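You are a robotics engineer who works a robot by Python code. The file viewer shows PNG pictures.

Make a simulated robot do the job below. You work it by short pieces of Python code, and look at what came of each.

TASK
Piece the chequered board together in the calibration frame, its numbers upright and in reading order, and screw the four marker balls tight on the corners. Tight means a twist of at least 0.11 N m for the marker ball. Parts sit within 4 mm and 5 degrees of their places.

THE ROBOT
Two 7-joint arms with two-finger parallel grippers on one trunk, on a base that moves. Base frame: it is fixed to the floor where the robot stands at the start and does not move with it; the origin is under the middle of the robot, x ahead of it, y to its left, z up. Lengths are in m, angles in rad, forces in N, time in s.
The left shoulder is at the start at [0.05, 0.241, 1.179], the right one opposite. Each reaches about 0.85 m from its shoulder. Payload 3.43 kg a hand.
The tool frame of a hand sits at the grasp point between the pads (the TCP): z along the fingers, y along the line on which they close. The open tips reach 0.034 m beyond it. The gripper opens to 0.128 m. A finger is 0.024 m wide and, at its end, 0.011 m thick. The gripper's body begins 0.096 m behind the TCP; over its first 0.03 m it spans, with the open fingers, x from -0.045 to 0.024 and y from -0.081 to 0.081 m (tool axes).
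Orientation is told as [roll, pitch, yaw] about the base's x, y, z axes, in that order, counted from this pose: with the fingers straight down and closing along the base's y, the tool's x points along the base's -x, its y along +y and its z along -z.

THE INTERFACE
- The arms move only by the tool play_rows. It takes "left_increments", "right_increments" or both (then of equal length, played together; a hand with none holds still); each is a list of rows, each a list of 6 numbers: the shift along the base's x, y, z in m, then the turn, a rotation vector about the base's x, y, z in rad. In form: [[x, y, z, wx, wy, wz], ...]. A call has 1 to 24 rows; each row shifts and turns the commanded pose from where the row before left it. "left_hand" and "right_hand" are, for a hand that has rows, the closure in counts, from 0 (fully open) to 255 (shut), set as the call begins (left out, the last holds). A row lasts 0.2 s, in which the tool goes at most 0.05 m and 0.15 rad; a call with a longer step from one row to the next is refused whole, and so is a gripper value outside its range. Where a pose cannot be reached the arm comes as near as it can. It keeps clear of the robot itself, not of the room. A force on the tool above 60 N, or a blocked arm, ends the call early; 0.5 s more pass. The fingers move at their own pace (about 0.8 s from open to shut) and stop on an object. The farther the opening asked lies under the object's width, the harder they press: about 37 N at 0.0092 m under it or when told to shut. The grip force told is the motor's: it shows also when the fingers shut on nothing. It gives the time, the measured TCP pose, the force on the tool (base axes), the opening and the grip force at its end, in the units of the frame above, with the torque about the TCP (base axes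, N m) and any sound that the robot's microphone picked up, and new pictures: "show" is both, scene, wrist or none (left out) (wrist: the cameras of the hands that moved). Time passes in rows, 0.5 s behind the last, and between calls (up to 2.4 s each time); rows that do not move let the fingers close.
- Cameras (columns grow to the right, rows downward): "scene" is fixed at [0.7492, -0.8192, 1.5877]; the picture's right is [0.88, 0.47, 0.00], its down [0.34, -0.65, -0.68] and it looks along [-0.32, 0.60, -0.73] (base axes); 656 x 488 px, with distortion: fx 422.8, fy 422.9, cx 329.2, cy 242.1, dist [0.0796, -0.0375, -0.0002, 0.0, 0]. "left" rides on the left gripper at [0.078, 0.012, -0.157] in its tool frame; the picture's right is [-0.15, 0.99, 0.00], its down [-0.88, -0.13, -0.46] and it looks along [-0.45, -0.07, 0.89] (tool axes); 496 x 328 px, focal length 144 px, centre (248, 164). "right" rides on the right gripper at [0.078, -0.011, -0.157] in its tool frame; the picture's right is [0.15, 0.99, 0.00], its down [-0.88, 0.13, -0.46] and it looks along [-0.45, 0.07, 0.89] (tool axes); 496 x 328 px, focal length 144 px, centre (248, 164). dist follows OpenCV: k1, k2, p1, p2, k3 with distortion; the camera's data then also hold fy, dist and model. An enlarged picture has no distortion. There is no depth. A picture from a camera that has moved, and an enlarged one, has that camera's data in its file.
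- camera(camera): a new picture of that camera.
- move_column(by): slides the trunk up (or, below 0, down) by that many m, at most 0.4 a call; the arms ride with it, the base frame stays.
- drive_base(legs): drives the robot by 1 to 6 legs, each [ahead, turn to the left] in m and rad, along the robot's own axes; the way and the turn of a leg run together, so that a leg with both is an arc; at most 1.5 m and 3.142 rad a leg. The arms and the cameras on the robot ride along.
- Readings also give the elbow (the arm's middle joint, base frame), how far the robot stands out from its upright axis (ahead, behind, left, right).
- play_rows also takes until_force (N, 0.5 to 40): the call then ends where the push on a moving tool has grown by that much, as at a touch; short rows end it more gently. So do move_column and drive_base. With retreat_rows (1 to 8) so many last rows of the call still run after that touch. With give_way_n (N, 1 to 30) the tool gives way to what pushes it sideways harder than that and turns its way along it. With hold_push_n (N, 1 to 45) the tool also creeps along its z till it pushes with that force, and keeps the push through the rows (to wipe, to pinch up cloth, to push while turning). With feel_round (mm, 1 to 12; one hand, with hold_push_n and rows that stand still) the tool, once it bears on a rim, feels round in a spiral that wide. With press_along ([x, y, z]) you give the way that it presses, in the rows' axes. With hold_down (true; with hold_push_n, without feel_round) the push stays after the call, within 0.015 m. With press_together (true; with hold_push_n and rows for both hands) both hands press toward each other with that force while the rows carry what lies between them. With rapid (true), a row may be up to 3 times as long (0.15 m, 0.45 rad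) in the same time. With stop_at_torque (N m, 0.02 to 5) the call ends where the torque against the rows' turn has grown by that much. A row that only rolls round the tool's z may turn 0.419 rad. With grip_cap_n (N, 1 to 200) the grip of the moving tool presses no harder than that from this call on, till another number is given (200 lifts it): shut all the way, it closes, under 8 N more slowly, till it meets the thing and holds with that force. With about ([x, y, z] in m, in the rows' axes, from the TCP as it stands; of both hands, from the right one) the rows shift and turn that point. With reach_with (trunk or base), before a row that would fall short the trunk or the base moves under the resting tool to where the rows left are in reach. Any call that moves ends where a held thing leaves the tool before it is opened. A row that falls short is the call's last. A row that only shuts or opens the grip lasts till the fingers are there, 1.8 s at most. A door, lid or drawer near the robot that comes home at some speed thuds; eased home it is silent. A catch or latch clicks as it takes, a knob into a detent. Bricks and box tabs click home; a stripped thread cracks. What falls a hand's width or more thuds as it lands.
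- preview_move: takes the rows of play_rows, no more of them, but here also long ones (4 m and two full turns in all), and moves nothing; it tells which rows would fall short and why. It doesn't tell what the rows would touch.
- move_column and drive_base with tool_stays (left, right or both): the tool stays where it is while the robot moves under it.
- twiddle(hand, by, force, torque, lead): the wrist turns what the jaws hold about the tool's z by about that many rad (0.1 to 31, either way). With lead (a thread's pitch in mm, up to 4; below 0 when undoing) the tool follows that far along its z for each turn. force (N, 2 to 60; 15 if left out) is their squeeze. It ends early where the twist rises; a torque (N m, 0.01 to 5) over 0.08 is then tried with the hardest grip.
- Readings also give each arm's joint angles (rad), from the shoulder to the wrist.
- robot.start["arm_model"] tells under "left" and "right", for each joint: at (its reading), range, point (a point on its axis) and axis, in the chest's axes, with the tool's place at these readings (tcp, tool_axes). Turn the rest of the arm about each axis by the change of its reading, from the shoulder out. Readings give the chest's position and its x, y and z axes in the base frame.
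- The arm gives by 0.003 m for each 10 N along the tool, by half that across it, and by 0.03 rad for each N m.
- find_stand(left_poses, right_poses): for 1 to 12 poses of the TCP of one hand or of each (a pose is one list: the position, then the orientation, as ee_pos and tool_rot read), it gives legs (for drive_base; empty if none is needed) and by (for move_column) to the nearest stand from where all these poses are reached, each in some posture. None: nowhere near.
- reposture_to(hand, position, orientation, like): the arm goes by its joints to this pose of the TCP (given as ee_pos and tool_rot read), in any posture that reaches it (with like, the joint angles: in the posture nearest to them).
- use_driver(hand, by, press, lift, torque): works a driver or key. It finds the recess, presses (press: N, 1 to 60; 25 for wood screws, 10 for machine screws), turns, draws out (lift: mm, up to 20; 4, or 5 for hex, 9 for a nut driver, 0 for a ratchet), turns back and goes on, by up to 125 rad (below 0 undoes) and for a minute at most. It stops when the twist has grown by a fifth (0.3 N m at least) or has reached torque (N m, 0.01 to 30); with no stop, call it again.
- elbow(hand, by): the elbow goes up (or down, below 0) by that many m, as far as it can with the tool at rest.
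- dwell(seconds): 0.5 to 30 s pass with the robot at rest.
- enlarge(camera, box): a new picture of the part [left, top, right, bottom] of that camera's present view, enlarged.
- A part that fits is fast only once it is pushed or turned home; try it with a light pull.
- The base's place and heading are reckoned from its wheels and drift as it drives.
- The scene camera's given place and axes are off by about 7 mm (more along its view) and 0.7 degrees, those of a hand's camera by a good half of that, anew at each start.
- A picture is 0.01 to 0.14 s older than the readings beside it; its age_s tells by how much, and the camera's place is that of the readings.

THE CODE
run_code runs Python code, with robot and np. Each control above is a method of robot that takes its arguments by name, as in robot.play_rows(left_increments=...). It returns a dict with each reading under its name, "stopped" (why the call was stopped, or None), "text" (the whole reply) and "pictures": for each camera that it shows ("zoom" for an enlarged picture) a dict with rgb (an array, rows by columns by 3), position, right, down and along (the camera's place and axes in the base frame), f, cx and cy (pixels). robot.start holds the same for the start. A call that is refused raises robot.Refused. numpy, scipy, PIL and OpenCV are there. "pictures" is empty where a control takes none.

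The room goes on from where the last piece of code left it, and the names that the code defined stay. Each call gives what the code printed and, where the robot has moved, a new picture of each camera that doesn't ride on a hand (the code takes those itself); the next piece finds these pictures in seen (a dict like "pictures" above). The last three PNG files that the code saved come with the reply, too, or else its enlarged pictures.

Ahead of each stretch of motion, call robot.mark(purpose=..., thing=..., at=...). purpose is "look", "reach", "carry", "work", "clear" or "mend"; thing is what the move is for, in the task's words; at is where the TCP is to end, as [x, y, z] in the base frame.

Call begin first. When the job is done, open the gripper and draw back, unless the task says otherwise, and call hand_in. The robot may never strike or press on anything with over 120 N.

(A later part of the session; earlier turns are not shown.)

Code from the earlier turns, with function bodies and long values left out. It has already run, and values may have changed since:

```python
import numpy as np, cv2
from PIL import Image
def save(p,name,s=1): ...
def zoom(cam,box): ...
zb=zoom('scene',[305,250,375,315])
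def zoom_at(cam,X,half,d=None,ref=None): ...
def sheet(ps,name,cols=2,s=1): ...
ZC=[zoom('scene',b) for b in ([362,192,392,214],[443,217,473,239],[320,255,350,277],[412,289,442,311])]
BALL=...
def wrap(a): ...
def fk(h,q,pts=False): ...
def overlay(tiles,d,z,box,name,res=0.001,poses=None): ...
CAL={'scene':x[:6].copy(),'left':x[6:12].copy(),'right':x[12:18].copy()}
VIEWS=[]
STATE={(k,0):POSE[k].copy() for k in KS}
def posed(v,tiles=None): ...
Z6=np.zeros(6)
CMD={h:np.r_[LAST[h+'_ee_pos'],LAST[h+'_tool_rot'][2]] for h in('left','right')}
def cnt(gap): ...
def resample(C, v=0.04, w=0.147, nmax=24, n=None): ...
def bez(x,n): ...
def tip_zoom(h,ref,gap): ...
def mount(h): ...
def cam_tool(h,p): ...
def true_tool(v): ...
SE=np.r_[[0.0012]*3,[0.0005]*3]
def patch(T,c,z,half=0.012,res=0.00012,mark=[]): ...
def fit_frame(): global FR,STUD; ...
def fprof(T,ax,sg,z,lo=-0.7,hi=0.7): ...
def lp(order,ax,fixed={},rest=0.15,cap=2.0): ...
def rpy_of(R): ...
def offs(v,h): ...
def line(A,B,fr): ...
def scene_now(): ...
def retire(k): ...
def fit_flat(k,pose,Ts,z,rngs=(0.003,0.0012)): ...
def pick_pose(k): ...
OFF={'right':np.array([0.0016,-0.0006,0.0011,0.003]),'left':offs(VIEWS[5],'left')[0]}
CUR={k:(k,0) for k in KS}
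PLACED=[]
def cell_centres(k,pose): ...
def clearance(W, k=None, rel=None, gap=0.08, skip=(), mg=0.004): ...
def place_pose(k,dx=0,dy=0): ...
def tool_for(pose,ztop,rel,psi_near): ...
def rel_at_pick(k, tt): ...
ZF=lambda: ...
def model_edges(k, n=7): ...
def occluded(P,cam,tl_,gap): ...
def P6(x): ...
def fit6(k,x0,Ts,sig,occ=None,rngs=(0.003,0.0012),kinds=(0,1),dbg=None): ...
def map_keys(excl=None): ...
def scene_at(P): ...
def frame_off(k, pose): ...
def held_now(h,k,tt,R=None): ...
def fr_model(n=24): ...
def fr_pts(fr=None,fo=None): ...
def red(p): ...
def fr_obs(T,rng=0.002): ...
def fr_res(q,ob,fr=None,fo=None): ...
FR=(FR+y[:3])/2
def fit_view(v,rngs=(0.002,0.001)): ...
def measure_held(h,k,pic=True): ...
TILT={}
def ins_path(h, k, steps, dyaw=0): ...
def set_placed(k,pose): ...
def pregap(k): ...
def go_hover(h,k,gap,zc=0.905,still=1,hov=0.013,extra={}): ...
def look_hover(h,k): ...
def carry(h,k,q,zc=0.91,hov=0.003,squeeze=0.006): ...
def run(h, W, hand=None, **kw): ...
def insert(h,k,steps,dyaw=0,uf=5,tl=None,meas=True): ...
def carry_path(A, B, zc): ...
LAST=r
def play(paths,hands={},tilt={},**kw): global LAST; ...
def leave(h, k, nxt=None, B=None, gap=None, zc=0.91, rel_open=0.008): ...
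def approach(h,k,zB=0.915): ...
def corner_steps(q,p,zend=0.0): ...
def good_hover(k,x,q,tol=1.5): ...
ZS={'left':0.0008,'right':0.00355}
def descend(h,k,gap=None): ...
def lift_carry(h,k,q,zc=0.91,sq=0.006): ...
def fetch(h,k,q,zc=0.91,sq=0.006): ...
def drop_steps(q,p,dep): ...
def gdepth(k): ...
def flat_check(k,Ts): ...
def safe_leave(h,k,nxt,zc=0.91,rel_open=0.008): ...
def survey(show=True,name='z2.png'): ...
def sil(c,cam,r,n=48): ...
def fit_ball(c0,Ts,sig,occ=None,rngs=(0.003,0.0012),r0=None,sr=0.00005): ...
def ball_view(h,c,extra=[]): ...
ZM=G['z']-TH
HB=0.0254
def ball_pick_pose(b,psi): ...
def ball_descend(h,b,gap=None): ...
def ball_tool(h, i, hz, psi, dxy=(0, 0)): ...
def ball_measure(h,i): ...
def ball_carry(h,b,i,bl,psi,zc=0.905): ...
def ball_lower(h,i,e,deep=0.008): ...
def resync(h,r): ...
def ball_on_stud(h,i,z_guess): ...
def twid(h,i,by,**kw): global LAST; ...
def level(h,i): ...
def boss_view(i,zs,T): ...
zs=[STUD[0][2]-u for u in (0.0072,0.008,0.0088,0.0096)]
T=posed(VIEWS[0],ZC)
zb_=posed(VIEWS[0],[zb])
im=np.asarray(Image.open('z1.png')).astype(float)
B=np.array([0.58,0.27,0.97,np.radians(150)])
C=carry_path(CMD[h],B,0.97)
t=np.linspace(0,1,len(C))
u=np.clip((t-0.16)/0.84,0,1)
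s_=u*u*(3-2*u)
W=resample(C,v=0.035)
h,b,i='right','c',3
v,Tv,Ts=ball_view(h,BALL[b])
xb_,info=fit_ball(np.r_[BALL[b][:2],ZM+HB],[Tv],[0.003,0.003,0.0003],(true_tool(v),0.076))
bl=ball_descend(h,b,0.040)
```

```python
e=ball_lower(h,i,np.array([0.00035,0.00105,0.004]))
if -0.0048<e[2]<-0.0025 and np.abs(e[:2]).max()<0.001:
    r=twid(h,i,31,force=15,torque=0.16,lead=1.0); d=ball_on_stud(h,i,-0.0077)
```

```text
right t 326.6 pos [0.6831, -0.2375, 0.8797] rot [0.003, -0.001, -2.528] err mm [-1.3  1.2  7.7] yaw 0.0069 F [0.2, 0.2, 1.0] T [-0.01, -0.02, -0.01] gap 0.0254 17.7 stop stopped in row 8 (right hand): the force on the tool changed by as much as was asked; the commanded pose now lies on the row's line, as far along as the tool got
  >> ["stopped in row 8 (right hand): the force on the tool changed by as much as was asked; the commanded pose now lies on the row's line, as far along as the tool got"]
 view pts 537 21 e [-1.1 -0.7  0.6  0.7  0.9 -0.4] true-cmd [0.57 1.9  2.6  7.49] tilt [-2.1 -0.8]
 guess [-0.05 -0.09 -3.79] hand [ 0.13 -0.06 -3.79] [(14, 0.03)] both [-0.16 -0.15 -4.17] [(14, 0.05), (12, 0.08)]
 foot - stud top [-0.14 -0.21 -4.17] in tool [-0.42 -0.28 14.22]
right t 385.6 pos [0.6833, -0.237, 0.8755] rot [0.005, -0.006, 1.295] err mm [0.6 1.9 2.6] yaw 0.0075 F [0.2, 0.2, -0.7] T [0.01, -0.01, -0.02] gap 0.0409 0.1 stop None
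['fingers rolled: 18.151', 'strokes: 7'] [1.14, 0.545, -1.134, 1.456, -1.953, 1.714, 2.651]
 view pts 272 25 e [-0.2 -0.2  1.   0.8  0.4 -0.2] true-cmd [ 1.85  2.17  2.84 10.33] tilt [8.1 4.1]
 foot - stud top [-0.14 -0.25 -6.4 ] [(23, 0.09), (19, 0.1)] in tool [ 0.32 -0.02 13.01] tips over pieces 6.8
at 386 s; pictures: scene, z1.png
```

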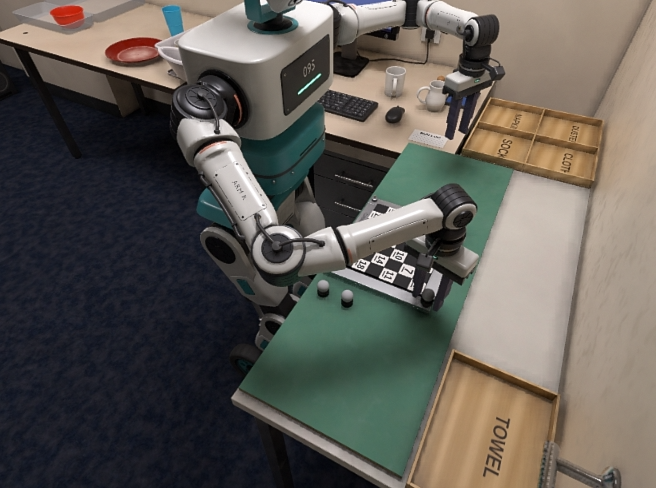

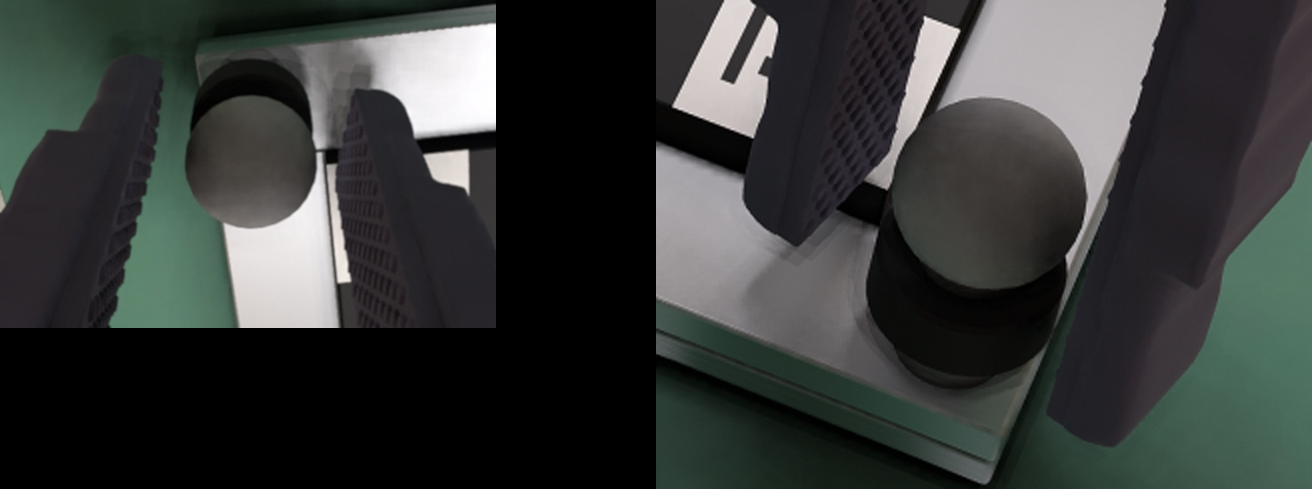

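```python
r=twid(h,i,14,force=15,torque=0.16,lead=1.0); d=ball_on_stud(h,i,-0.0077)
```

```text
right t 428.0 pos [0.6836, -0.2373, 0.8745] rot [0.002, 0.007, -1.468] err mm [1.8 2.2 2.8] yaw 0.0103 F [0.9, 1.0, -0.2] T [0.0, 0.05, -0.01] gap 0.0405 0.0 stop the twist at the wrist rose to the torque asked for
['fingers rolled: 6.772', 'strokes: 5', 'stopped: the twist at the wrist rose to the torque asked for'] [1.304, 0.592, -1.396, 1.463, -1.789, 1.562, -0.82]
 view pts 253 45 e [ 1.  -0.8  2.8  0.3  1.9  0.1] true-cmd [ 3.02  2.76  2.9  11.92] tilt [ 7.7 -1.3]
 foot - stud top [ 0.03 -0.09 -7.79] [(48, 0.04), (22, 0.19)] in tool [-0.16 -0.2  13.21] tips over pieces 5.6
at 428 s; pictures: scene, z1.png
```

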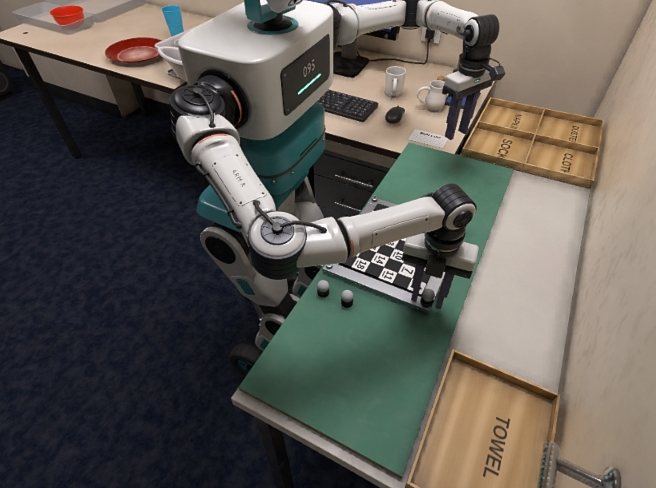

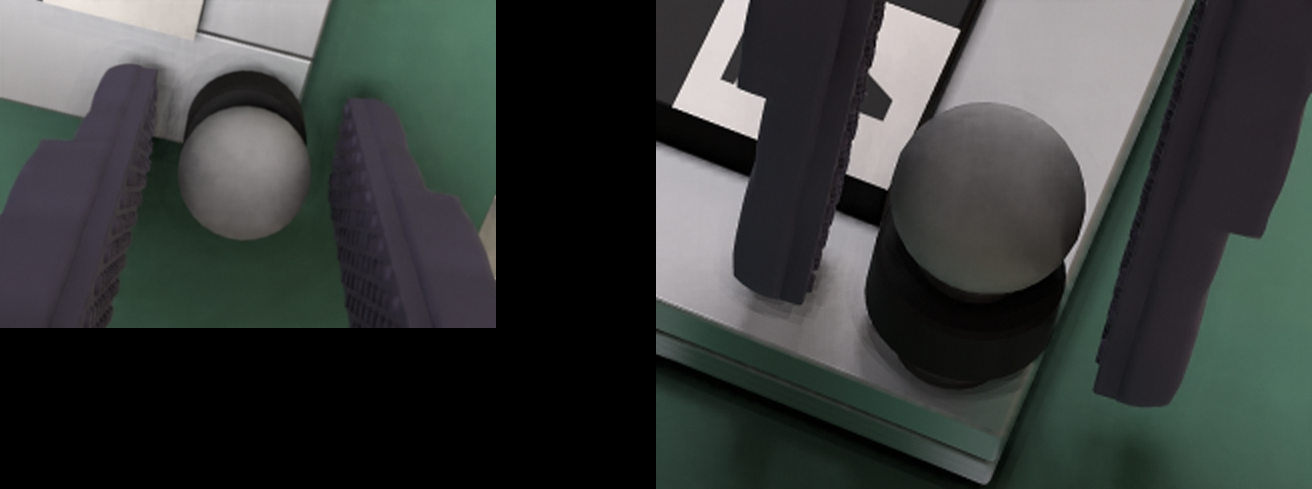

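```python
def fix_psi(h):
    q=np.array(LAST[h+'_joint angles']); P=fk(h,q,True)[2]; f=P[5]-P[3]; est=np.arctan2(f[1],f[0])+np.pi+(q[6] if h=='left' else -q[6])
    CMD[h][3]=est+wrap(CMD[h][3]-est); print(' psi',np.degrees(CMD[h][3]).round(1),'est',np.degrees(est).round(1))
def hop(h,B,zc,u0=0.16):
    C=carry_path(CMD[h],B,zc); t=np.linspace(0,1,len(C)); u=np.clip((t-u0)/(0.88-u0),0,1); s_=u*u*(3-2*u); C[:,[0,1,3]]=CMD[h][[0,1,3]]+s_[:,None]*(B-CMD[h])[[0,1,3]]
    return resample(C,v=0.035)
def to_ball(h,b,psi):
    fix_psi(h); o=OFF[h].copy(); B=np.r_[BALL[b][:2],0.895,psi]-o; W=hop(h,B,0.945); print((W[:4]-CMD[h]).round(3))
    robot.mark(purpose="reach",thing="marker ball",at=B[:3].round(4).tolist()); r=run(h,W,tilt={h:-TILT[h]*0.6})
    v,Tv,Ts=ball_view(h,BALL[b]); xb_,info=fit_ball(np.r_[BALL[b][:2],ZM+HB],[Tv],[0.003,0.003,0.0003],(true_tool(v),0.04)); print(' ball shift',((xb_[:3]-BALL[b])*1000).round(2),info)
    ok=info and info[0][0]>25; 
    if ok: BALL[b]=xb_[:3]
    return ok
h,b,i='right','b',0; e=None
if to_ball(h,b,np.radians(225)):
    ZS[h]=OFF[h][2]; bl=ball_descend(h,b)
    if bl is not None and abs(bl[0])<0.0009 and abs(bl[1])<0.002: e=ball_carry(h,b,i,bl,np.radians(280),zc=0.915); print(LAST['text'])
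```

```text
psi 275.3 est 272.1
[[ 0.     0.     0.016  0.   ]
 [ 0.     0.     0.048  0.   ]
 [-0.015 -0.006  0.072 -0.085]
 [-0.039 -0.016  0.073 -0.22 ]]
right t 430.7 pos [0.5231, -0.3005, 0.8945] rot [0.006, 0.005, -2.354] err mm [0.1 3.1 2.4] yaw 0.0141 F [0.1, 0.0, -0.1] T [0.02, -0.01, 0.0] gap 0.0405 0.0 stop None
 view pts 200 42 e [-0.7  0.5 -1.2 -0.9  0.7 -0.6] true-cmd [ 2.18  2.89  2.18 14.56] tilt [ 1.2 -6.8]
 ball shift [0.48 0.23 0.09] [(48, 0.03)]
right t 432.9 pos [0.5249, -0.3009, 0.8513] rot [0.003, -0.004, -2.355] err mm [0.6 2.6 2.4] yaw 0.0131 F [0.6, -0.4, -0.9] T [-0.02, 0.0, 0.03] gap 0.0405 0.1 stop None
 view pts 88 39 e [ 0.5 -0.9  0.   2.   1.6  0.8] true-cmd [ 2.85  2.86  1.96 14.62] tilt [-2.   0.4]
 ball [ 0.5264 -0.3004  0.8375  0.0134] [(48, 0.04)] in tool frame [-0.39 -0.71 13.37] tips over foot bottom 4.3
 rows 18 {}
right t 437.4 pos [0.4482, 0.0354, 0.8862] rot [0.002, 0.003, -1.397] err mm [1.9 2.9 1.7] yaw 0.0139 F [0.3, 0.5, -0.6] T [-0.03, -0.01, -0.02] gap 0.0261 17.6 stop None
 view pts 160 7 e [ 1.2 -0.4  2.2 -0.6  0.8 -0.5] true-cmd [ 2.87  2.13  2.52 16.98] tilt [ 5.3 -1.6]
 guess [ 0.05 -0.66  4.56] hand [-0.24 -0.4   4.88] [(19, 0.03)] both [-0.23 -0.43  4.85] [(19, 0.03), (7, 0.79)]
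 foot - stud top [-0.19 -0.29  4.85] in tool [-0.11 -0.24 13.08]
time_s: 437.4
left_ee_pos: [0.5836, 0.2713, 0.9692]
left_tool_rot: [-0.002, 0.001, 2.628]
left_ft_force: [-0.4, 0.7, -0.4]
left_wrist_torque: [-0.02, 0.01, 0.0]
left_finger_gap: 0.0404
left_finger_force: 0.1
left_joint angles: [1.4, 1.147, -1.295, 1.918, -1.599, 1.707, 0.243]
left_elbow: [0.3515, 0.4625, 1.1661]
right_ee_pos: [0.4482, 0.0354, 0.8862]
right_tool_rot: [0.002, 0.003, -1.397]
right_ft_force: [0.3, 0.5, -0.6]
right_wrist_torque: [-0.03, -0.01, -0.02]
right_finger_gap: 0.0261
right_finger_force: 17.6
right_joint angles: [1.283, -0.052, -1.545, 1.798, -1.847, 1.67, 0.089]
right_elbow: [0.5065, -0.2599, 1.0958]
right joints allow a turn about the tool's z of: [2.967, -3.142]
trunk travel left (down, up): [-0.354, 0.047]
robot x, y, heading: [0.1677, -0.0555, 0.003]
stands out: [0.509, 0.28, 0.582, 0.294]
chest position: [0.1607, -0.0548, 1.184]
chest axes: [[1.0, 0.0031, 0.0], [-0.0031, 1.0, 0.0], [0.0, 0.0, 1.0]]
at 437 s; pictures: scene, z1.png
```

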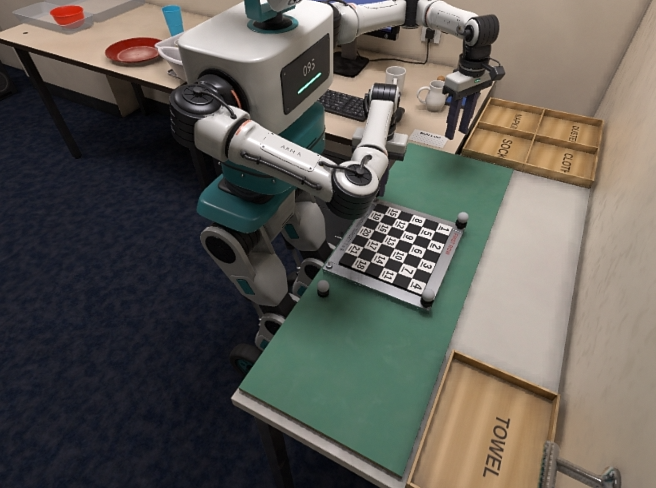

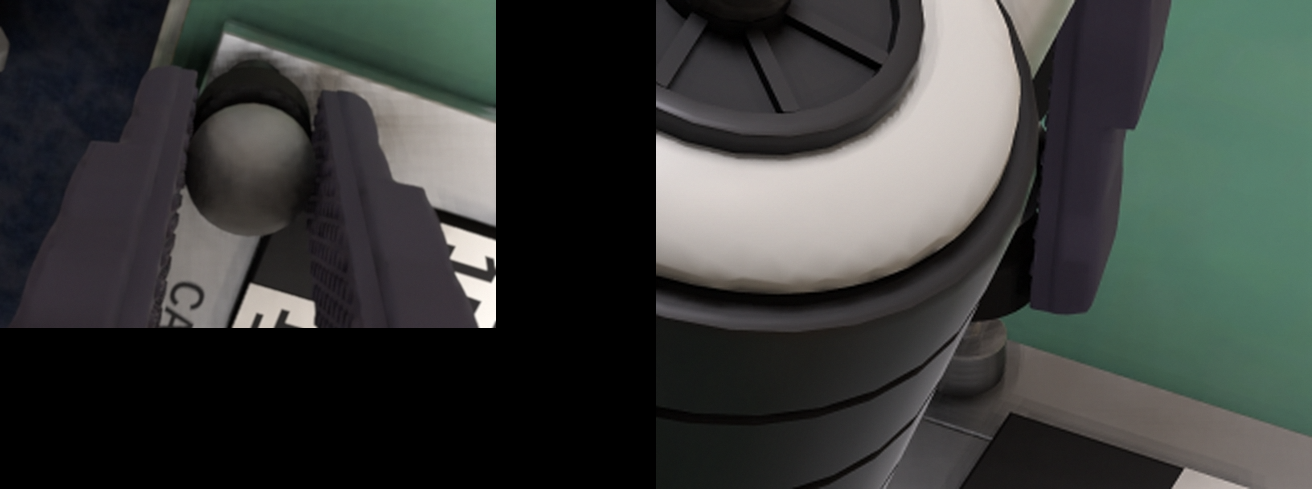

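```python
e=ball_lower(h,i,e)
if -0.0048<e[2]<-0.0025 and np.abs(e[:2]).max()<0.001:
    r=twid(h,i,31,force=15,torque=0.16,lead=1.0); d=ball_on_stud(h,i,-0.0065)
```

```text
right t 439.4 pos [0.4488, 0.0346, 0.8791] rot [0.002, 0.001, -1.397] err mm [2.3 1.9 6.9] yaw 0.0139 F [-0.5, -0.5, 0.0] T [-0.04, 0.02, -0.03] gap 0.0261 17.4 stop stopped in row 7 (right hand): the force on the tool changed by as much as was asked; the commanded pose now lies on the row's line, as far along as the tool got
  >> ["stopped in row 7 (right hand): the force on the tool changed by as much as was asked; the commanded pose now lies on the row's line, as far along as the tool got"]
 view pts 137 6 e [ 2.  -1.6  1.9  0.6  0.4 -0.6] true-cmd [ 2.89  2.09  1.95 15.41] tilt [ 3.  -2.5]
 guess [-0.01 -0.2  -3.68] hand [-0.01 -0.03 -3.46] [(19, 0.02)] both [-0.04  0.07 -3.2 ] [(19, 0.02), (4, 0.46)]
 foot - stud top [ 0.02  0.15 -3.2 ] in tool [ 0.17 -0.22 12.6 ]
right t 499.0 pos [0.4477, 0.0353, 0.8742] rot [0.014, -0.005, 2.253] err mm [2.9 2.1 2. ] yaw 0.0154 F [0.5, 0.5, -0.2] T [-0.02, 0.01, -0.01] gap 0.041 0.0 stop None
['fingers rolled: 18.326', 'strokes: 7'] [1.258, -0.054, -1.557, 1.772, -1.857, 1.662, 2.7]
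 view pts 161 47 e [-1.7  0.2 -0.2  0.9 -0.4  0.2] true-cmd [ 4.34  1.91  2.64 18.14] tilt [-5.  12.8]
 foot - stud top [ 0.03 -0.17 -6.74] [(31, 0.03), (9, 0.46)] in tool [ 0.39 -0.   12.5 ] tips over pieces 5.9
at 499 s; pictures: scene, z1.png
```

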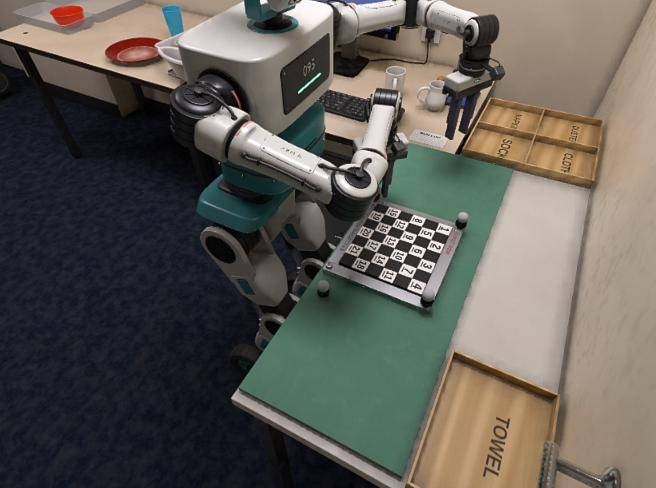

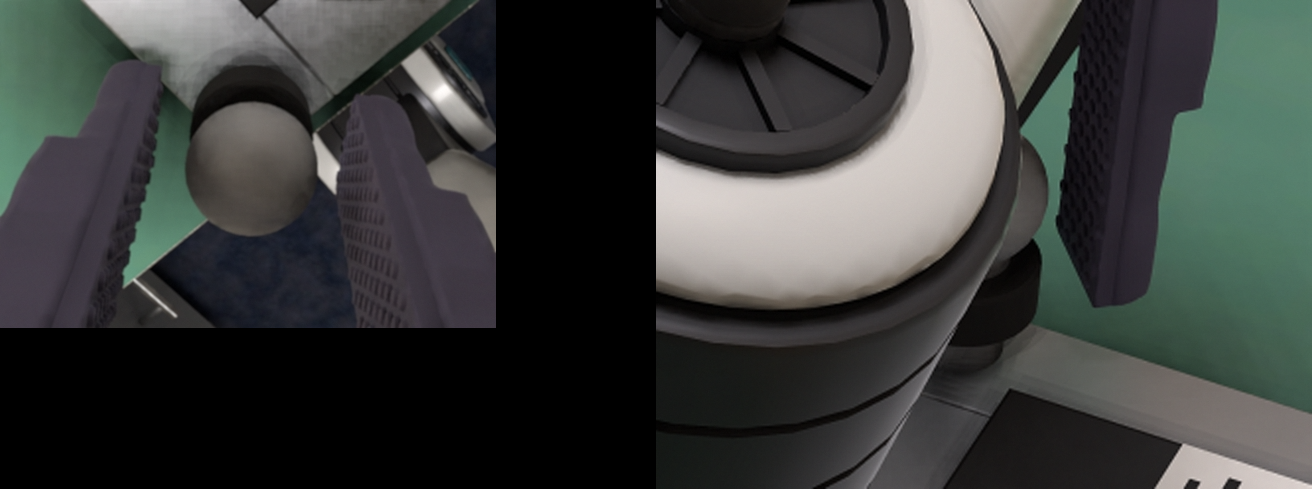

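```python
r=twid(h,i,14,force=15,torque=0.16,lead=1.0); d=ball_on_stud(h,i,-0.0077)
```

```text
right t 541.1 pos [0.4488, 0.0345, 0.8727] rot [-0.01, -0.009, -1.318] err mm [4.3 1.9 2.6] yaw 0.0181 F [0.3, 0.3, 0.2] T [0.01, -0.03, 0.03] gap 0.0408 0.0 stop the twist at the wrist rose to the torque asked for
['fingers rolled: 6.353', 'strokes: 5', 'stopped: the twist at the wrist rose to the torque asked for'] [1.456, -0.068, -1.719, 1.773, -1.703, 1.464, 0.038]
 view pts 49 0 e [ 1.   0.3  0.3 -0.   0.7 -0.4] true-cmd [ 2.76  1.72  3.34 18.35] tilt [-7.3  6.7]
 foot - stud top [-2.16 -0.83 -9.38] [(26, 0.06), (14, 0.41)] in tool [-0.08 -0.11 13.64] tips over pieces 4.4
at 541 s; pictures: scene, z1.png
```

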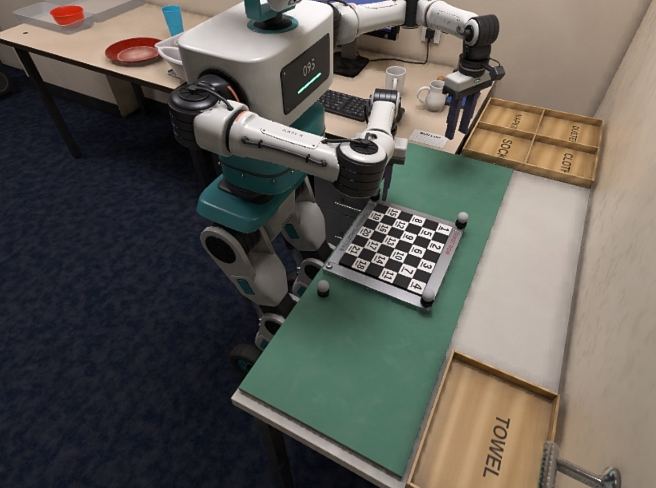

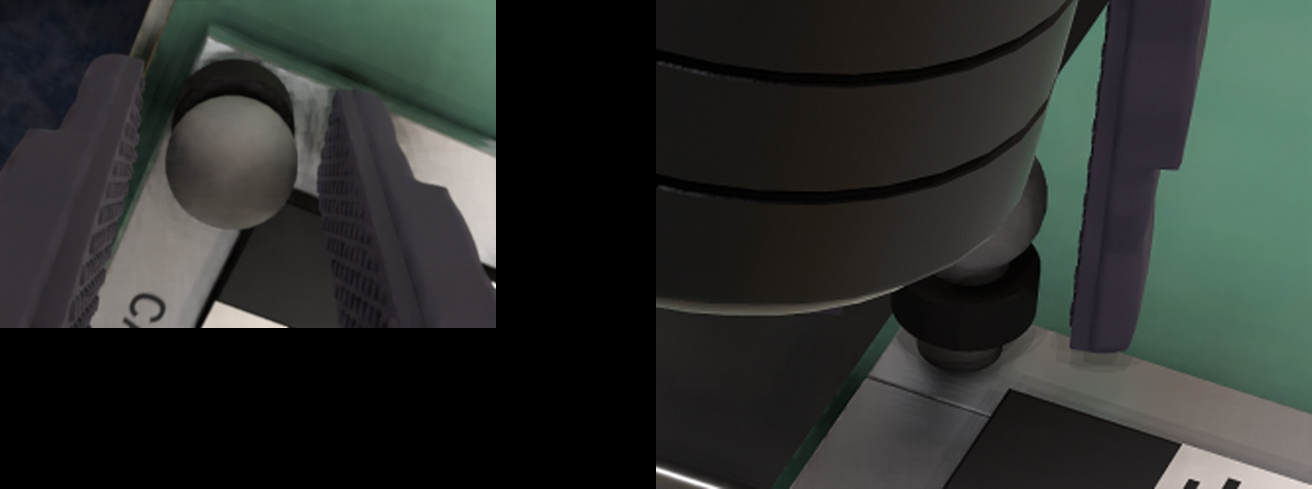

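```python
Ts=survey(False); v=VIEWS[-1]; print({k:LAST[k] for k in('robot x, y, heading','chest position','chest axes')})
overlay(posed(v),Z6,ZF(),(0.42,0.70,-0.25,0.06),'z2.png',0.0004,poses={k:STATE[CUR[k]] for k in PLACED})
SE0=SE.copy(); SE=np.r_[[0.003]*3,[0.002]*3]; v['e']=np.zeros(6); fit_view(v,rngs=(0.005,0.003,0.0015,0.001)); print(sum(len(o[0]) for o in v['obs'].values()),len(v['fo'][0]),(v['e']*1000).round(1)); SE=SE0
xb_,info=fit_ball(STUD[0]+[0,0,HB-0.0077],[posed(v)],[0.002,0.002,0.001],(true_tool(v),0.04)); print(((xb_[:3]-STUD[0]-[0,0,HB])*1000).round(2),info)
```

```text
placed {'O': [-0.7, 1.55, 0.04], 'M': [-1.05, 1.61, 0.13], 'L': [-0.85, 1.02, 0.13], 'H': [-0.87, 0.38, 0.04], 'D': [-1.36, 0.24, -0.17], 'F': [-1.25, 0.53, 0.09], 'N': [-0.64, 2.14, 0.05], 'I': [-1.09, 1.09, -0.01], 'A': [0.16, 0.29, -0.09], 'J': [-1.19, 1.65, -0.06], 'K': [-0.77, 0.57, -0.02], 'C': [0.33, -0.69, 0.13], 'B': [0.29, -1.11, 0.28], 'G': [-0.36, -0.48, 0.32], 'E': [-0.2, -0.23, 0.09]} frame [0.25, -0.35]
{'robot x, y, heading': [0.1677, -0.0555, 0.003], 'chest position': [0.1607, -0.0548, 1.184], 'chest axes': [[1.0, 0.0031, 0.0], [-0.0031, 1.0, 0.0], [0.0, 0.0, 1.0]]}
108 3 [ 0.6 -1.6  1.   2.2  0.8 -0.5]
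[-0.05  0.07 -7.18] [(29, 0.02)]
at 541 s; pictures: z2.png
```

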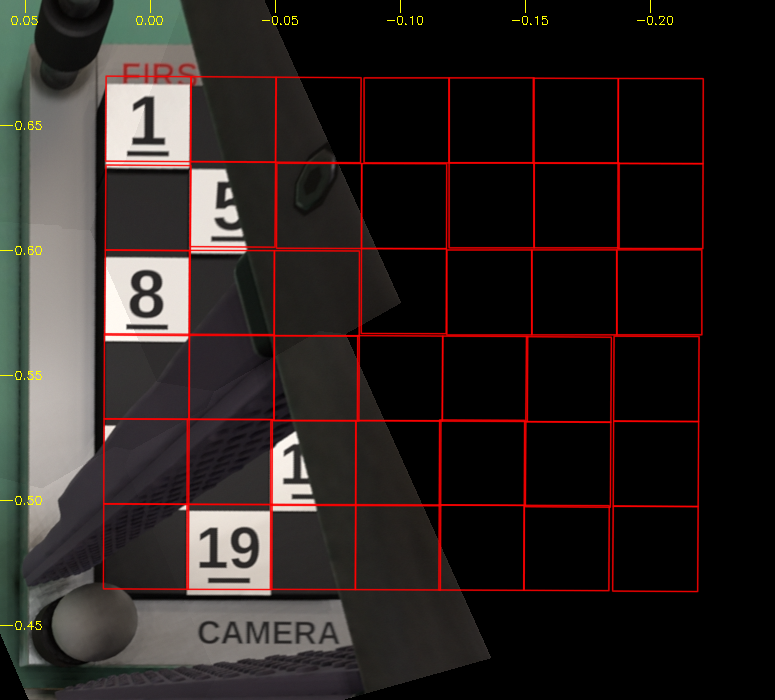

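```python
FR[:2]+=[-0.00024,-0.00015]; STUD[:,:2]+=[-0.00024,-0.00015]; OFF[h],TILT[h]=offs(v,h)
_fv=fit_view
def fit_view(v,rngs=(0.0035,0.002,0.001)): return _fv(v,rngs)
SE=np.r_[[0.0015]*3,[0.0008]*3]
h,b,i='right','a',2; e=None
if to_ball(h,b,np.radians(265)):
    ZS[h]=OFF[h][2]; bl=ball_descend(h,b)
    if bl is not None and abs(bl[0])<0.0009 and abs(bl[1])<0.002: e=ball_carry(h,b,i,bl,np.radians(275),zc=0.905); print(LAST['right_joint angles'],[l for l in LAST['text'].split('\n') if 'allow' in l])
```

```text
psi 283.4 est 280.4
[[ 0.     0.     0.017  0.   ]
 [ 0.     0.     0.052  0.   ]
 [ 0.001 -0.025  0.072 -0.025]
 [ 0.003 -0.059  0.075 -0.06 ]]
right t 544.3 pos [0.4651, -0.3001, 0.8942] rot [-0.01, 0.004, -1.653] err mm [4.4 2.2 2.6] yaw 0.0241 F [0.4, -0.4, 0.0] T [0.01, 0.01, 0.02] gap 0.0408 0.2 stop None
 view pts 213 42 e [ 0.7 -0.7 -0.8 -0.3  1.   0.1] true-cmd [ 5.15  1.64  3.2  23.87] tilt [4.8 8.4]
 ball shift [0.05 0.12 0.05] [(48, 0.03)]
right t 546.5 pos [0.4653, -0.3, 0.8509] rot [-0.008, -0.003, -1.653] err mm [4.4 2.  3. ] yaw 0.0241 F [0.3, 0.2, -0.3] T [0.02, -0.02, 0.01] gap 0.0408 0.1 stop None
 view pts 167 33 e [-1.2 -0.2 -0.4  0.4  1.3  0.5] true-cmd [ 4.94  2.03  4.18 24.5 ] tilt [-2.4  4.5]
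 ball [ 0.4661 -0.3004  0.8374  0.0134] [(45, 0.05)] in tool frame [-0.33  0.28 14.64] tips over foot bottom 5.5
 rows 8 {}
right t 548.8 pos [0.4468, -0.2367, 0.8896] rot [-0.008, -0.004, -1.482] err mm [4.2 0.7 6. ] yaw 0.026 F [-0.6, 0.4, 0.2] T [0.01, -0.01, 0.0] gap 0.0257 17.9 stop None
 view pts 422 39 e [-0.7 -0.3  0.3 -0.2  0.9  0.2] true-cmd [ 4.98  1.88  4.87 24.35] tilt [-5.7  7. ]
 guess [-0.06 -0.24  4.69] hand [-0.33 -0.41  5.  ] [(18, 0.03)] both [-0.37 -0.33  5.2 ] [(18, 0.03), (20, 0.03)]
 foot - stud top [-0.55 -0.47  5.21] in tool [-0.4  -0.32 14.13]
[1.433, 0.927, -1.679, 2.424, -1.784, 1.496, -0.145] ["right joints allow a turn about the tool's z of: [3.142, -2.793]"]
at 549 s; pictures: scene, z1.png
```

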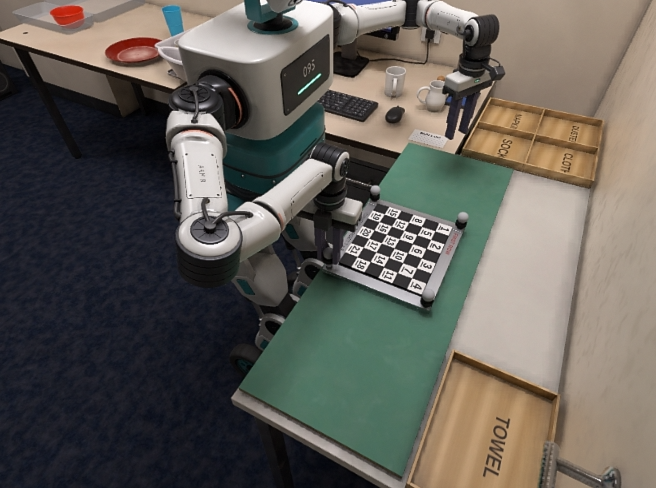

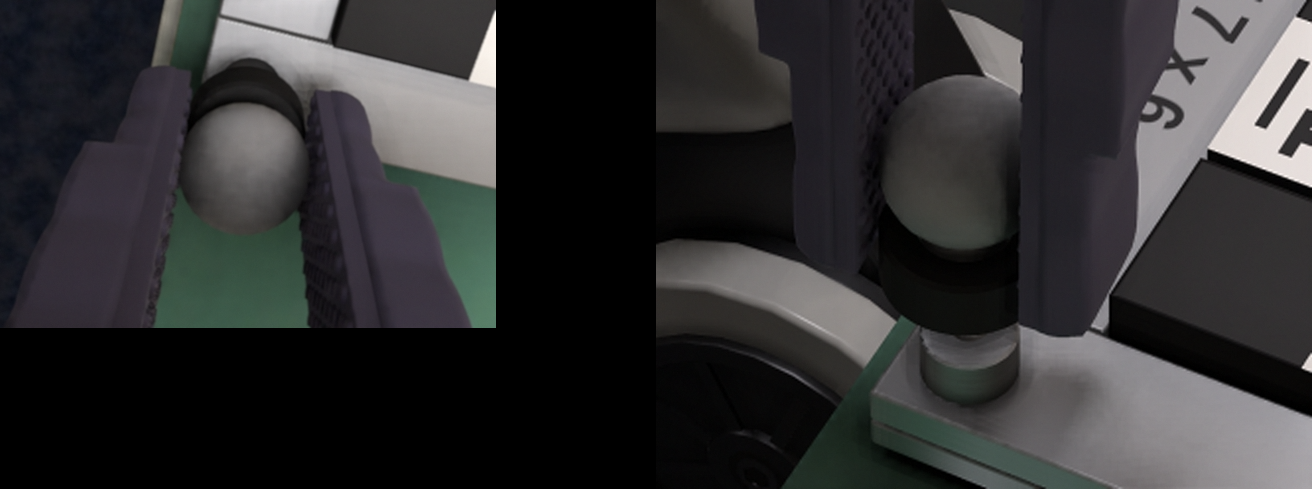

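```python
e=ball_lower(h,i,np.array([-0.00045,-0.0004,0.0052]))
if -0.0048<e[2]<-0.0025 and np.abs(e[:2]).max()<0.001:
    r=twid(h,i,31,force=15,torque=0.16,lead=1.0); d=ball_on_stud(h,i,-0.0065)
```

```text
right t 550.6 pos [0.4464, -0.2358, 0.8793] rot [-0.006, -0.004, -1.482] err mm [3.3 1.2 8.4] yaw 0.026 F [-0.5, 0.1, -0.2] T [0.01, 0.01, 0.02] gap 0.0257 18.2 stop stopped in row 7 (right hand): the force on the tool changed by as much as was asked; the commanded pose now lies on the row's line, as far along as the tool got
  >> ["stopped in row 7 (right hand): the force on the tool changed by as much as was asked; the commanded pose now lies on the row's line, as far along as the tool got"]
 view pts 415 38 e [ 0.6  0.9  0.7  2.3  1.  -1. ] true-cmd [ 5.03  1.66  5.08 23.76] tilt [-5.7  6.2]
 guess [ 0.14 -0.15 -3.74] hand [ 0.15 -0.1  -3.61] [(22, 0.03)] both [ 0.18 -0.22 -3.87] [(23, 0.03), (19, 0.03)]
 foot - stud top [ 0.03 -0.36 -3.87] in tool [-0.47 -0.29 14.26]
right t 609.6 pos [0.4471, -0.2353, 0.8746] rot [-0.006, -0.004, 1.994] err mm [5.  1.7 5.1] yaw 0.0238 F [0.0, -0.3, 1.0] T [-0.02, -0.03, 0.0] gap 0.0409 0.0 stop None
['fingers rolled: 18.5', 'strokes: 7'] [0.649, 0.794, -0.901, 2.424, -2.046, 1.948, 2.471]
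 view pts 416 36 e [-0.5 -1.5  0.3  0.8  0.7  0.4] true-cmd [ 5.38  0.9   6.47 24.24] tilt [ 5.4 -5.8]
 foot - stud top [ 0.2  -0.33 -6.58] [(32, 0.03), (30, 0.04)] in tool [ 0.12 -0.26 13.43] tips over pieces 7.0
at 610 s; pictures: scene, z1.png
```

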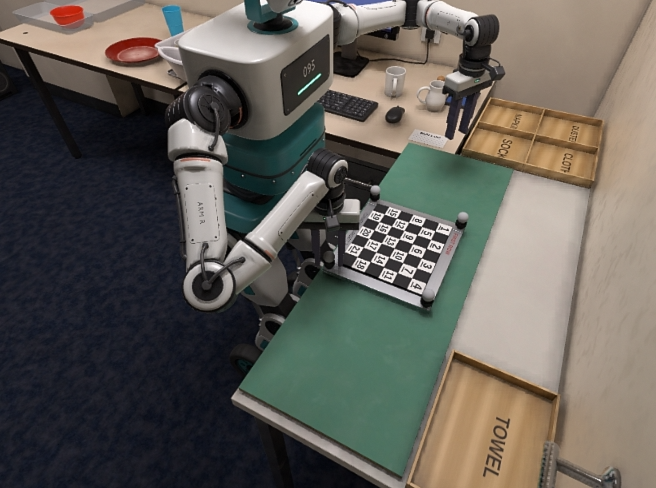

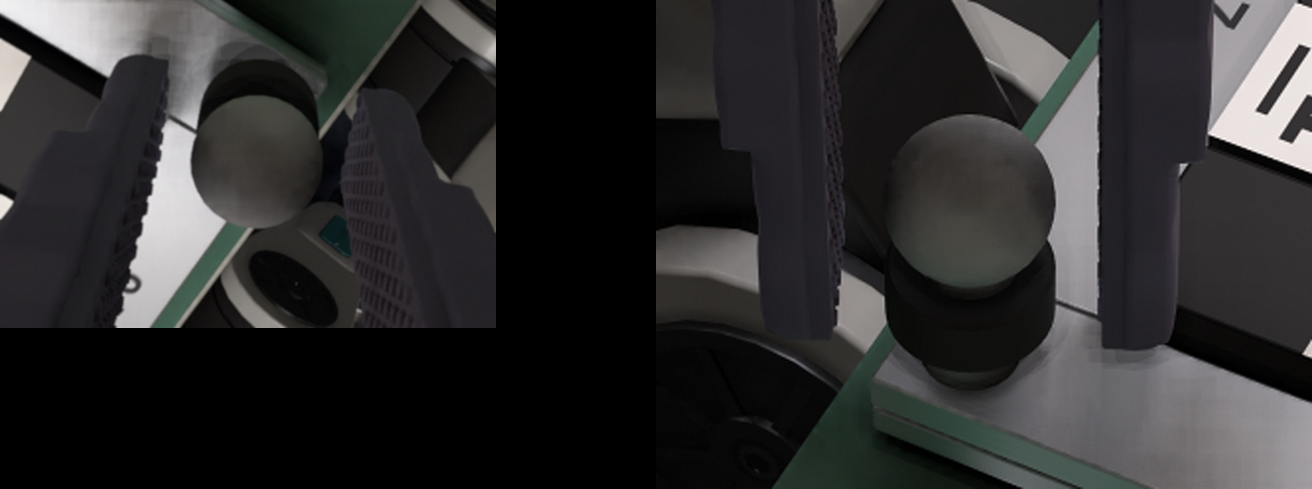

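```python
print(LAST['right_elbow'])
r=twid(h,i,14,force=15,torque=0.16,lead=1.0); d=ball_on_stud(h,i,-0.0077); print(LAST['right_elbow'])
```

```text
[0.3569, -0.5061, 1.0077]
right t 643.6 pos [0.446, -0.236, 0.874] rot [-0.003, 0.007, 2.839] err mm [5.4 0.9 6.5] yaw 0.0242 F [0.8, 0.1, 0.1] T [0.01, 0.0, 0.02] gap 0.0401 0.1 stop the twist at the wrist rose to the torque asked for
['fingers rolled: 5.62', 'strokes: 4', 'stopped: the twist at the wrist rose to the torque asked for'] [0.714, 0.826, -0.981, 2.423, -2.028, 1.895, 1.653]
 view pts 428 34 e [-0.1  1.6 -1.6  0.4  0.9 -0.7] true-cmd [ 7.19  0.65  6.3  25.09] tilt [ 1.7 -8. ]
 foot - stud top [ 0.21 -0.26 -7.83] [(24, 0.08), (24, 0.08)] in tool [-0.18 -0.28 12.53] tips over pieces 4.9
[0.366, -0.5137, 1.0217]
at 644 s; pictures: scene, z1.png
```

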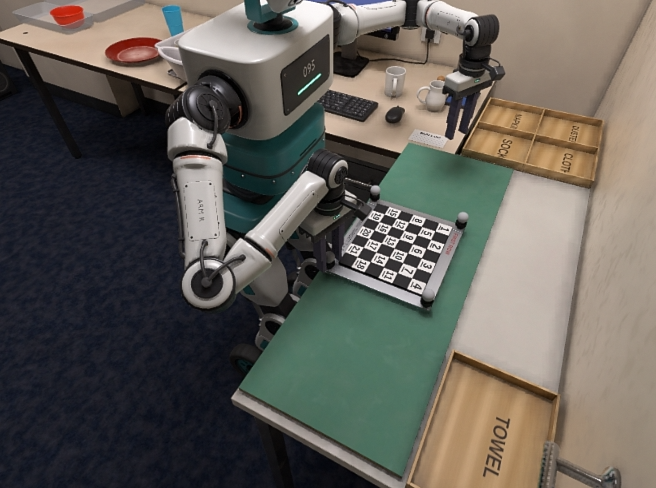

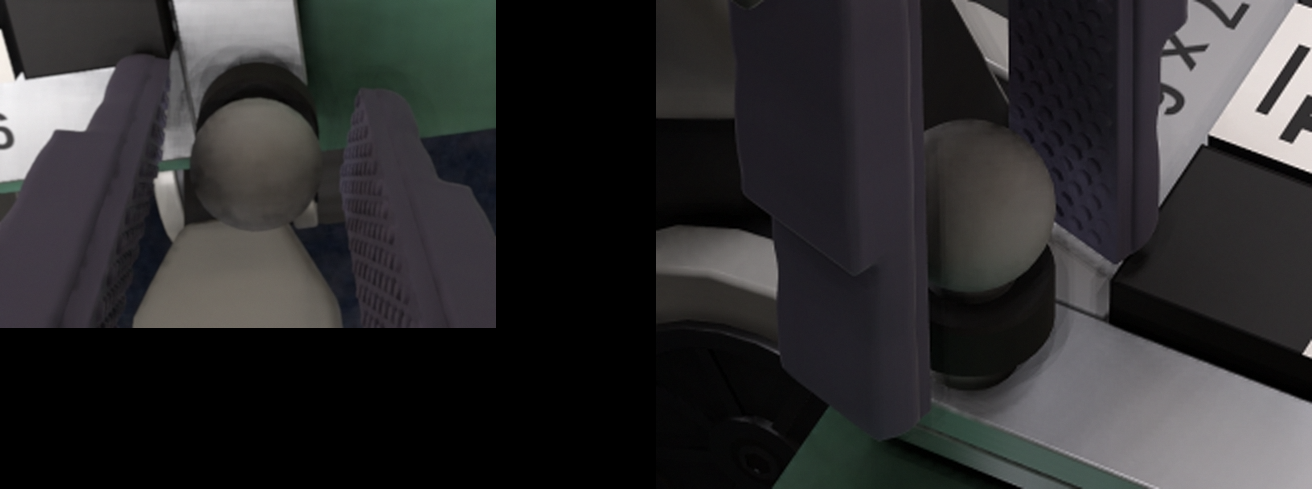

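```python
h='right'; fix_psi(h); B=np.array([0.53,-0.45,0.97,CMD[h][3]])
C=carry_path(CMD[h],B,0.97); t=np.linspace(0,1,len(C)); u=np.clip((t-0.13)/0.87,0,1); s_=u*u*(3-2*u); C[:,:2]=CMD[h][:2]+s_[:,None]*(B-CMD[h])[:2]
W=resample(C,v=0.035); print((W[:4]-CMD[h]).round(3))
robot.mark(purpose="clear",thing="marker ball",at=B[:3].tolist()); r=run(h,W,cnt(0.10))
Ts=survey()
for i in range(4):
    c=STUD[i]+[0,0,HB-0.0078]; T_,_=scene_at([c+np.array(d)*0.02 for d in [(1,1,0),(1,-1,0),(-1,1,0),(-1,-1,0)]])
    xb_,info=fit_ball(c,[T_],[0.0002,0.0002,0.003]); print(i,((xb_[:3]-STUD[i]-[0,0,HB])*1000).round(2),info)
save(zoom('scene',[310,180,480,320]),'z1.png',1.5)
```

```text
psi 161.3 est 159.1
[[ 0.     0.     0.017  0.   ]
 [ 0.     0.     0.05   0.   ]
 [ 0.002 -0.004  0.083  0.   ]
 [ 0.012 -0.028  0.102  0.   ]]
right t 646.4 pos [0.5355, -0.4499, 0.9763] rot [-0.006, 0.004, 2.839] err mm [5.5 0.1 6.3] yaw 0.0242 F [0.1, 1.4, 0.2] T [0.01, 0.0, -0.02] gap 0.1001 0.1 stop None
 placed {'O': [-0.43, 1.68, 0.05], 'M': [-0.79, 1.7, 0.11], 'L': [-0.59, 1.14, 0.14], 'H': [-0.62, 0.49, 0.02], 'D': [-1.11, 0.36, -0.14], 'F': [-0.99, 0.64, 0.05], 'N': [-0.4, 2.23, 0.05], 'I': [-0.84, 1.22, -0.02], 'A': [0.41, 0.43, -0.09], 'J': [-0.9, 1.73, 0.02], 'K': ('unseen', 0), 'C': [0.61, -0.56, 0.11], 'B': [0.56, -0.98, 0.27], 'G': [-0.09, -0.35, 0.33], 'E': [0.07, -0.1, 0.04]} frame [0.01, -0.29]
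0 [ 0.06  0.02 -7.91] [(44, 0.05)]
1 [-0.02 -0.   -7.76] [(42, 0.05)]
2 [-0.01 -0.02 -8.79] [(5, 0.48)]
3 [ 0.08 -0.01 -7.94] [(25, 0.09)]
at 646 s; pictures: scene, z2.png, z1.png
```

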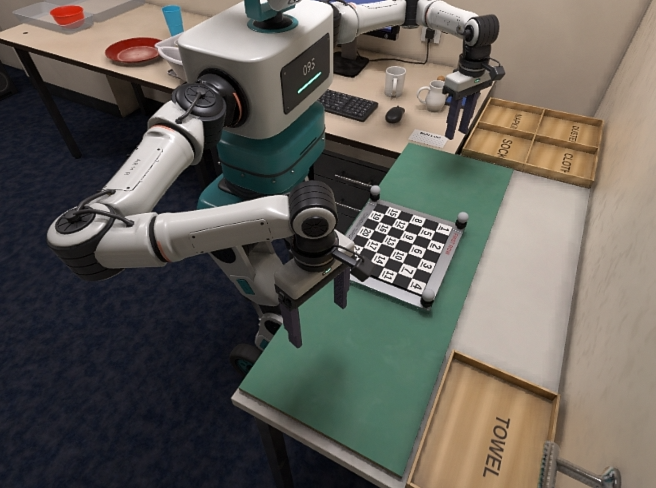

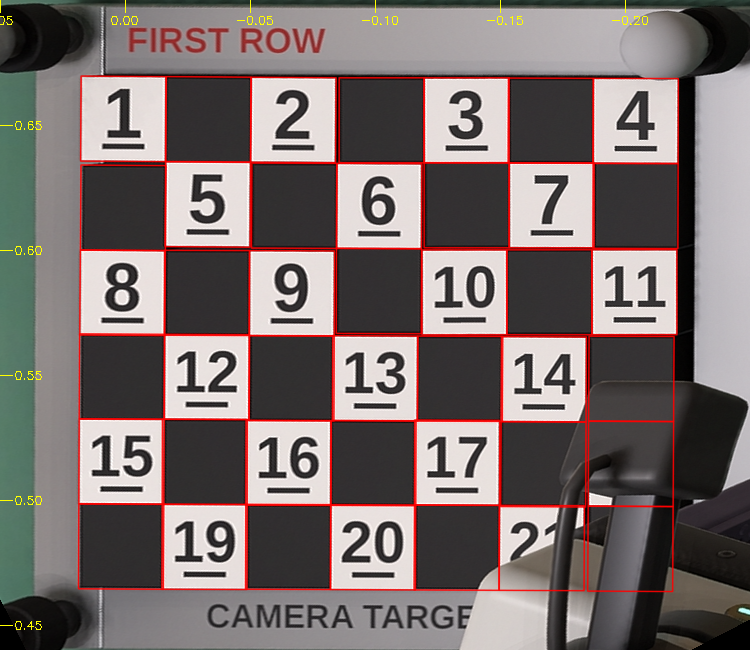

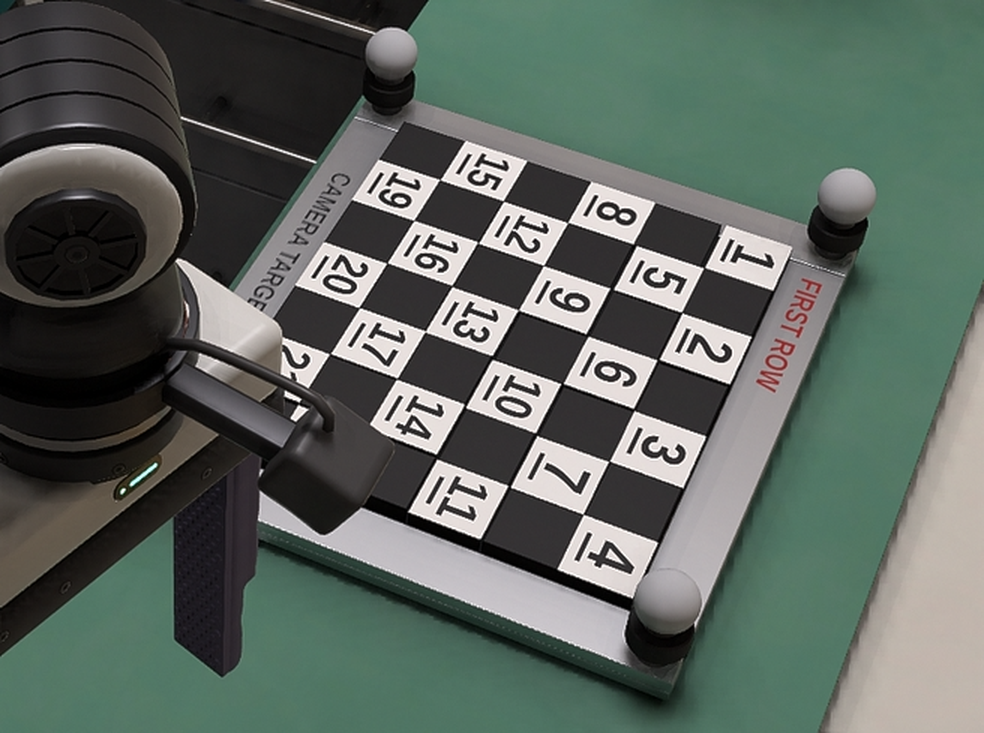

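```python
ims=[]
for h in ('left','right'):
    v,Tv,Ts=ball_view(h,STUD[2]+[0,0,HB-0.0078])
    p,n,e=fit_flat('K',STATE[CUR['K']],[Tv],ZF(),rngs=(0.002,0.001)); print(h,'piece 18',frame_off('K',p),n)
    xb_,info=fit_ball(STUD[2]+[0,0,HB-0.0078],[Tv],[0.0003,0.0003,0.003],(true_tool(v),LAST[h+'_finger_gap'])); print(' ball',((xb_[:3]-STUD[2]-[0,0,HB])*1000).round(2),info)
    ims.append(zoom_at(h,np.r_[FR[:2]+[-0.02,-0.03],0.835],75,CAL[h],v['ref']))
sheet(ims,'z1.png',2,1.3)
```

```text
view pts 140 15 e [ 0.1 -0.4  1.1 -0.3 -0.2  0.1] true-cmd [ 3.72  1.82 -0.98 12.06] tilt [ 0.8 -2.5]
left piece 18 [-0.53  0.73 -0.02] 0
 ball [ 0.   0.  -7.8] []
 view pts 194 59 e [ 1.1  0.6 -0.9  0.7  0.3 -0.5] true-cmd [ 6.51  0.86  5.79 24.22] tilt [ 4.4 -6.8]
right piece 18 [-0.4   0.68 -0.03] 36
Traceback (most recent call last):
  File "code109", line 6, in <module>
    xb_,info=fit_ball(STUD[2]+[0,0,HB-0.0078],[Tv],[0.0003,0.0003,0.003],(true_tool(v),LAST[h+'_finger_gap'])); print(' ball',((xb_[:3]-STUD[2]-[0,0,HB])*1000).round(2),info)
             ~~~~~~~~^^^^^^^^^^^^^^^^^^^^^^^^^^^^^^^^^^^^^^^^^^^^^^^^^^^^^^^^^^^^^^^^^^^^^^^^^^^^^^^^^^^^^^^^^
  File "code90", line 18, in fit_ball
    so=least_squares(f,x,x_scale=0.001); x=so.x
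  File "code90", line 17, in f
    r=np.concatenate(rs(x))/1.5e-4; return np.r_[np.sign(r)*np.sqrt(np.log1p(r*r)),(x-x0)/np.r_[sig,sr]]
      ~~~~~~~~~~~~~~^^^^^^^
ValueError: need at least one array to concatenate
at 646 s; pictures: 2196_zoom.png, 2197_zoom.png, 2198_zoom.png
```

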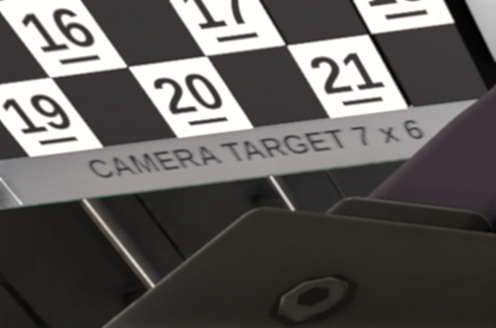

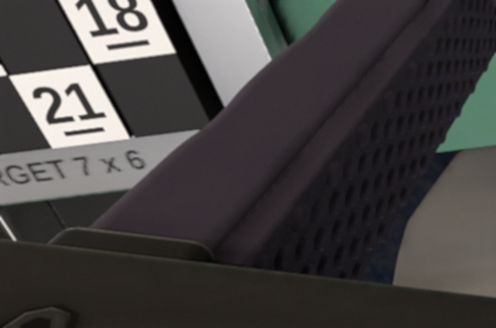

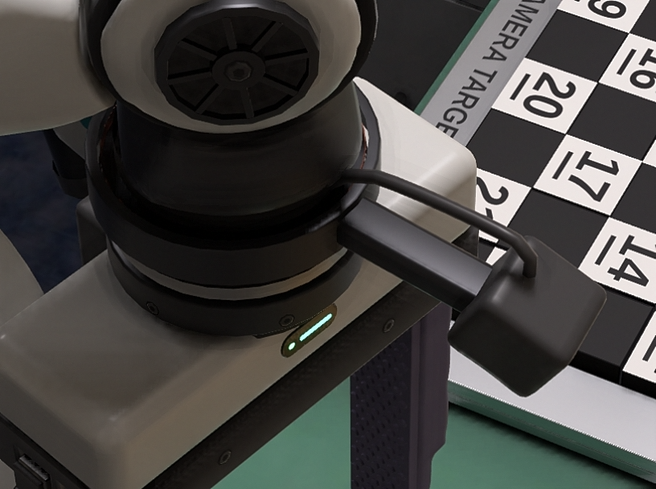

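Request:
hand_in()

```text
Handed in.
```

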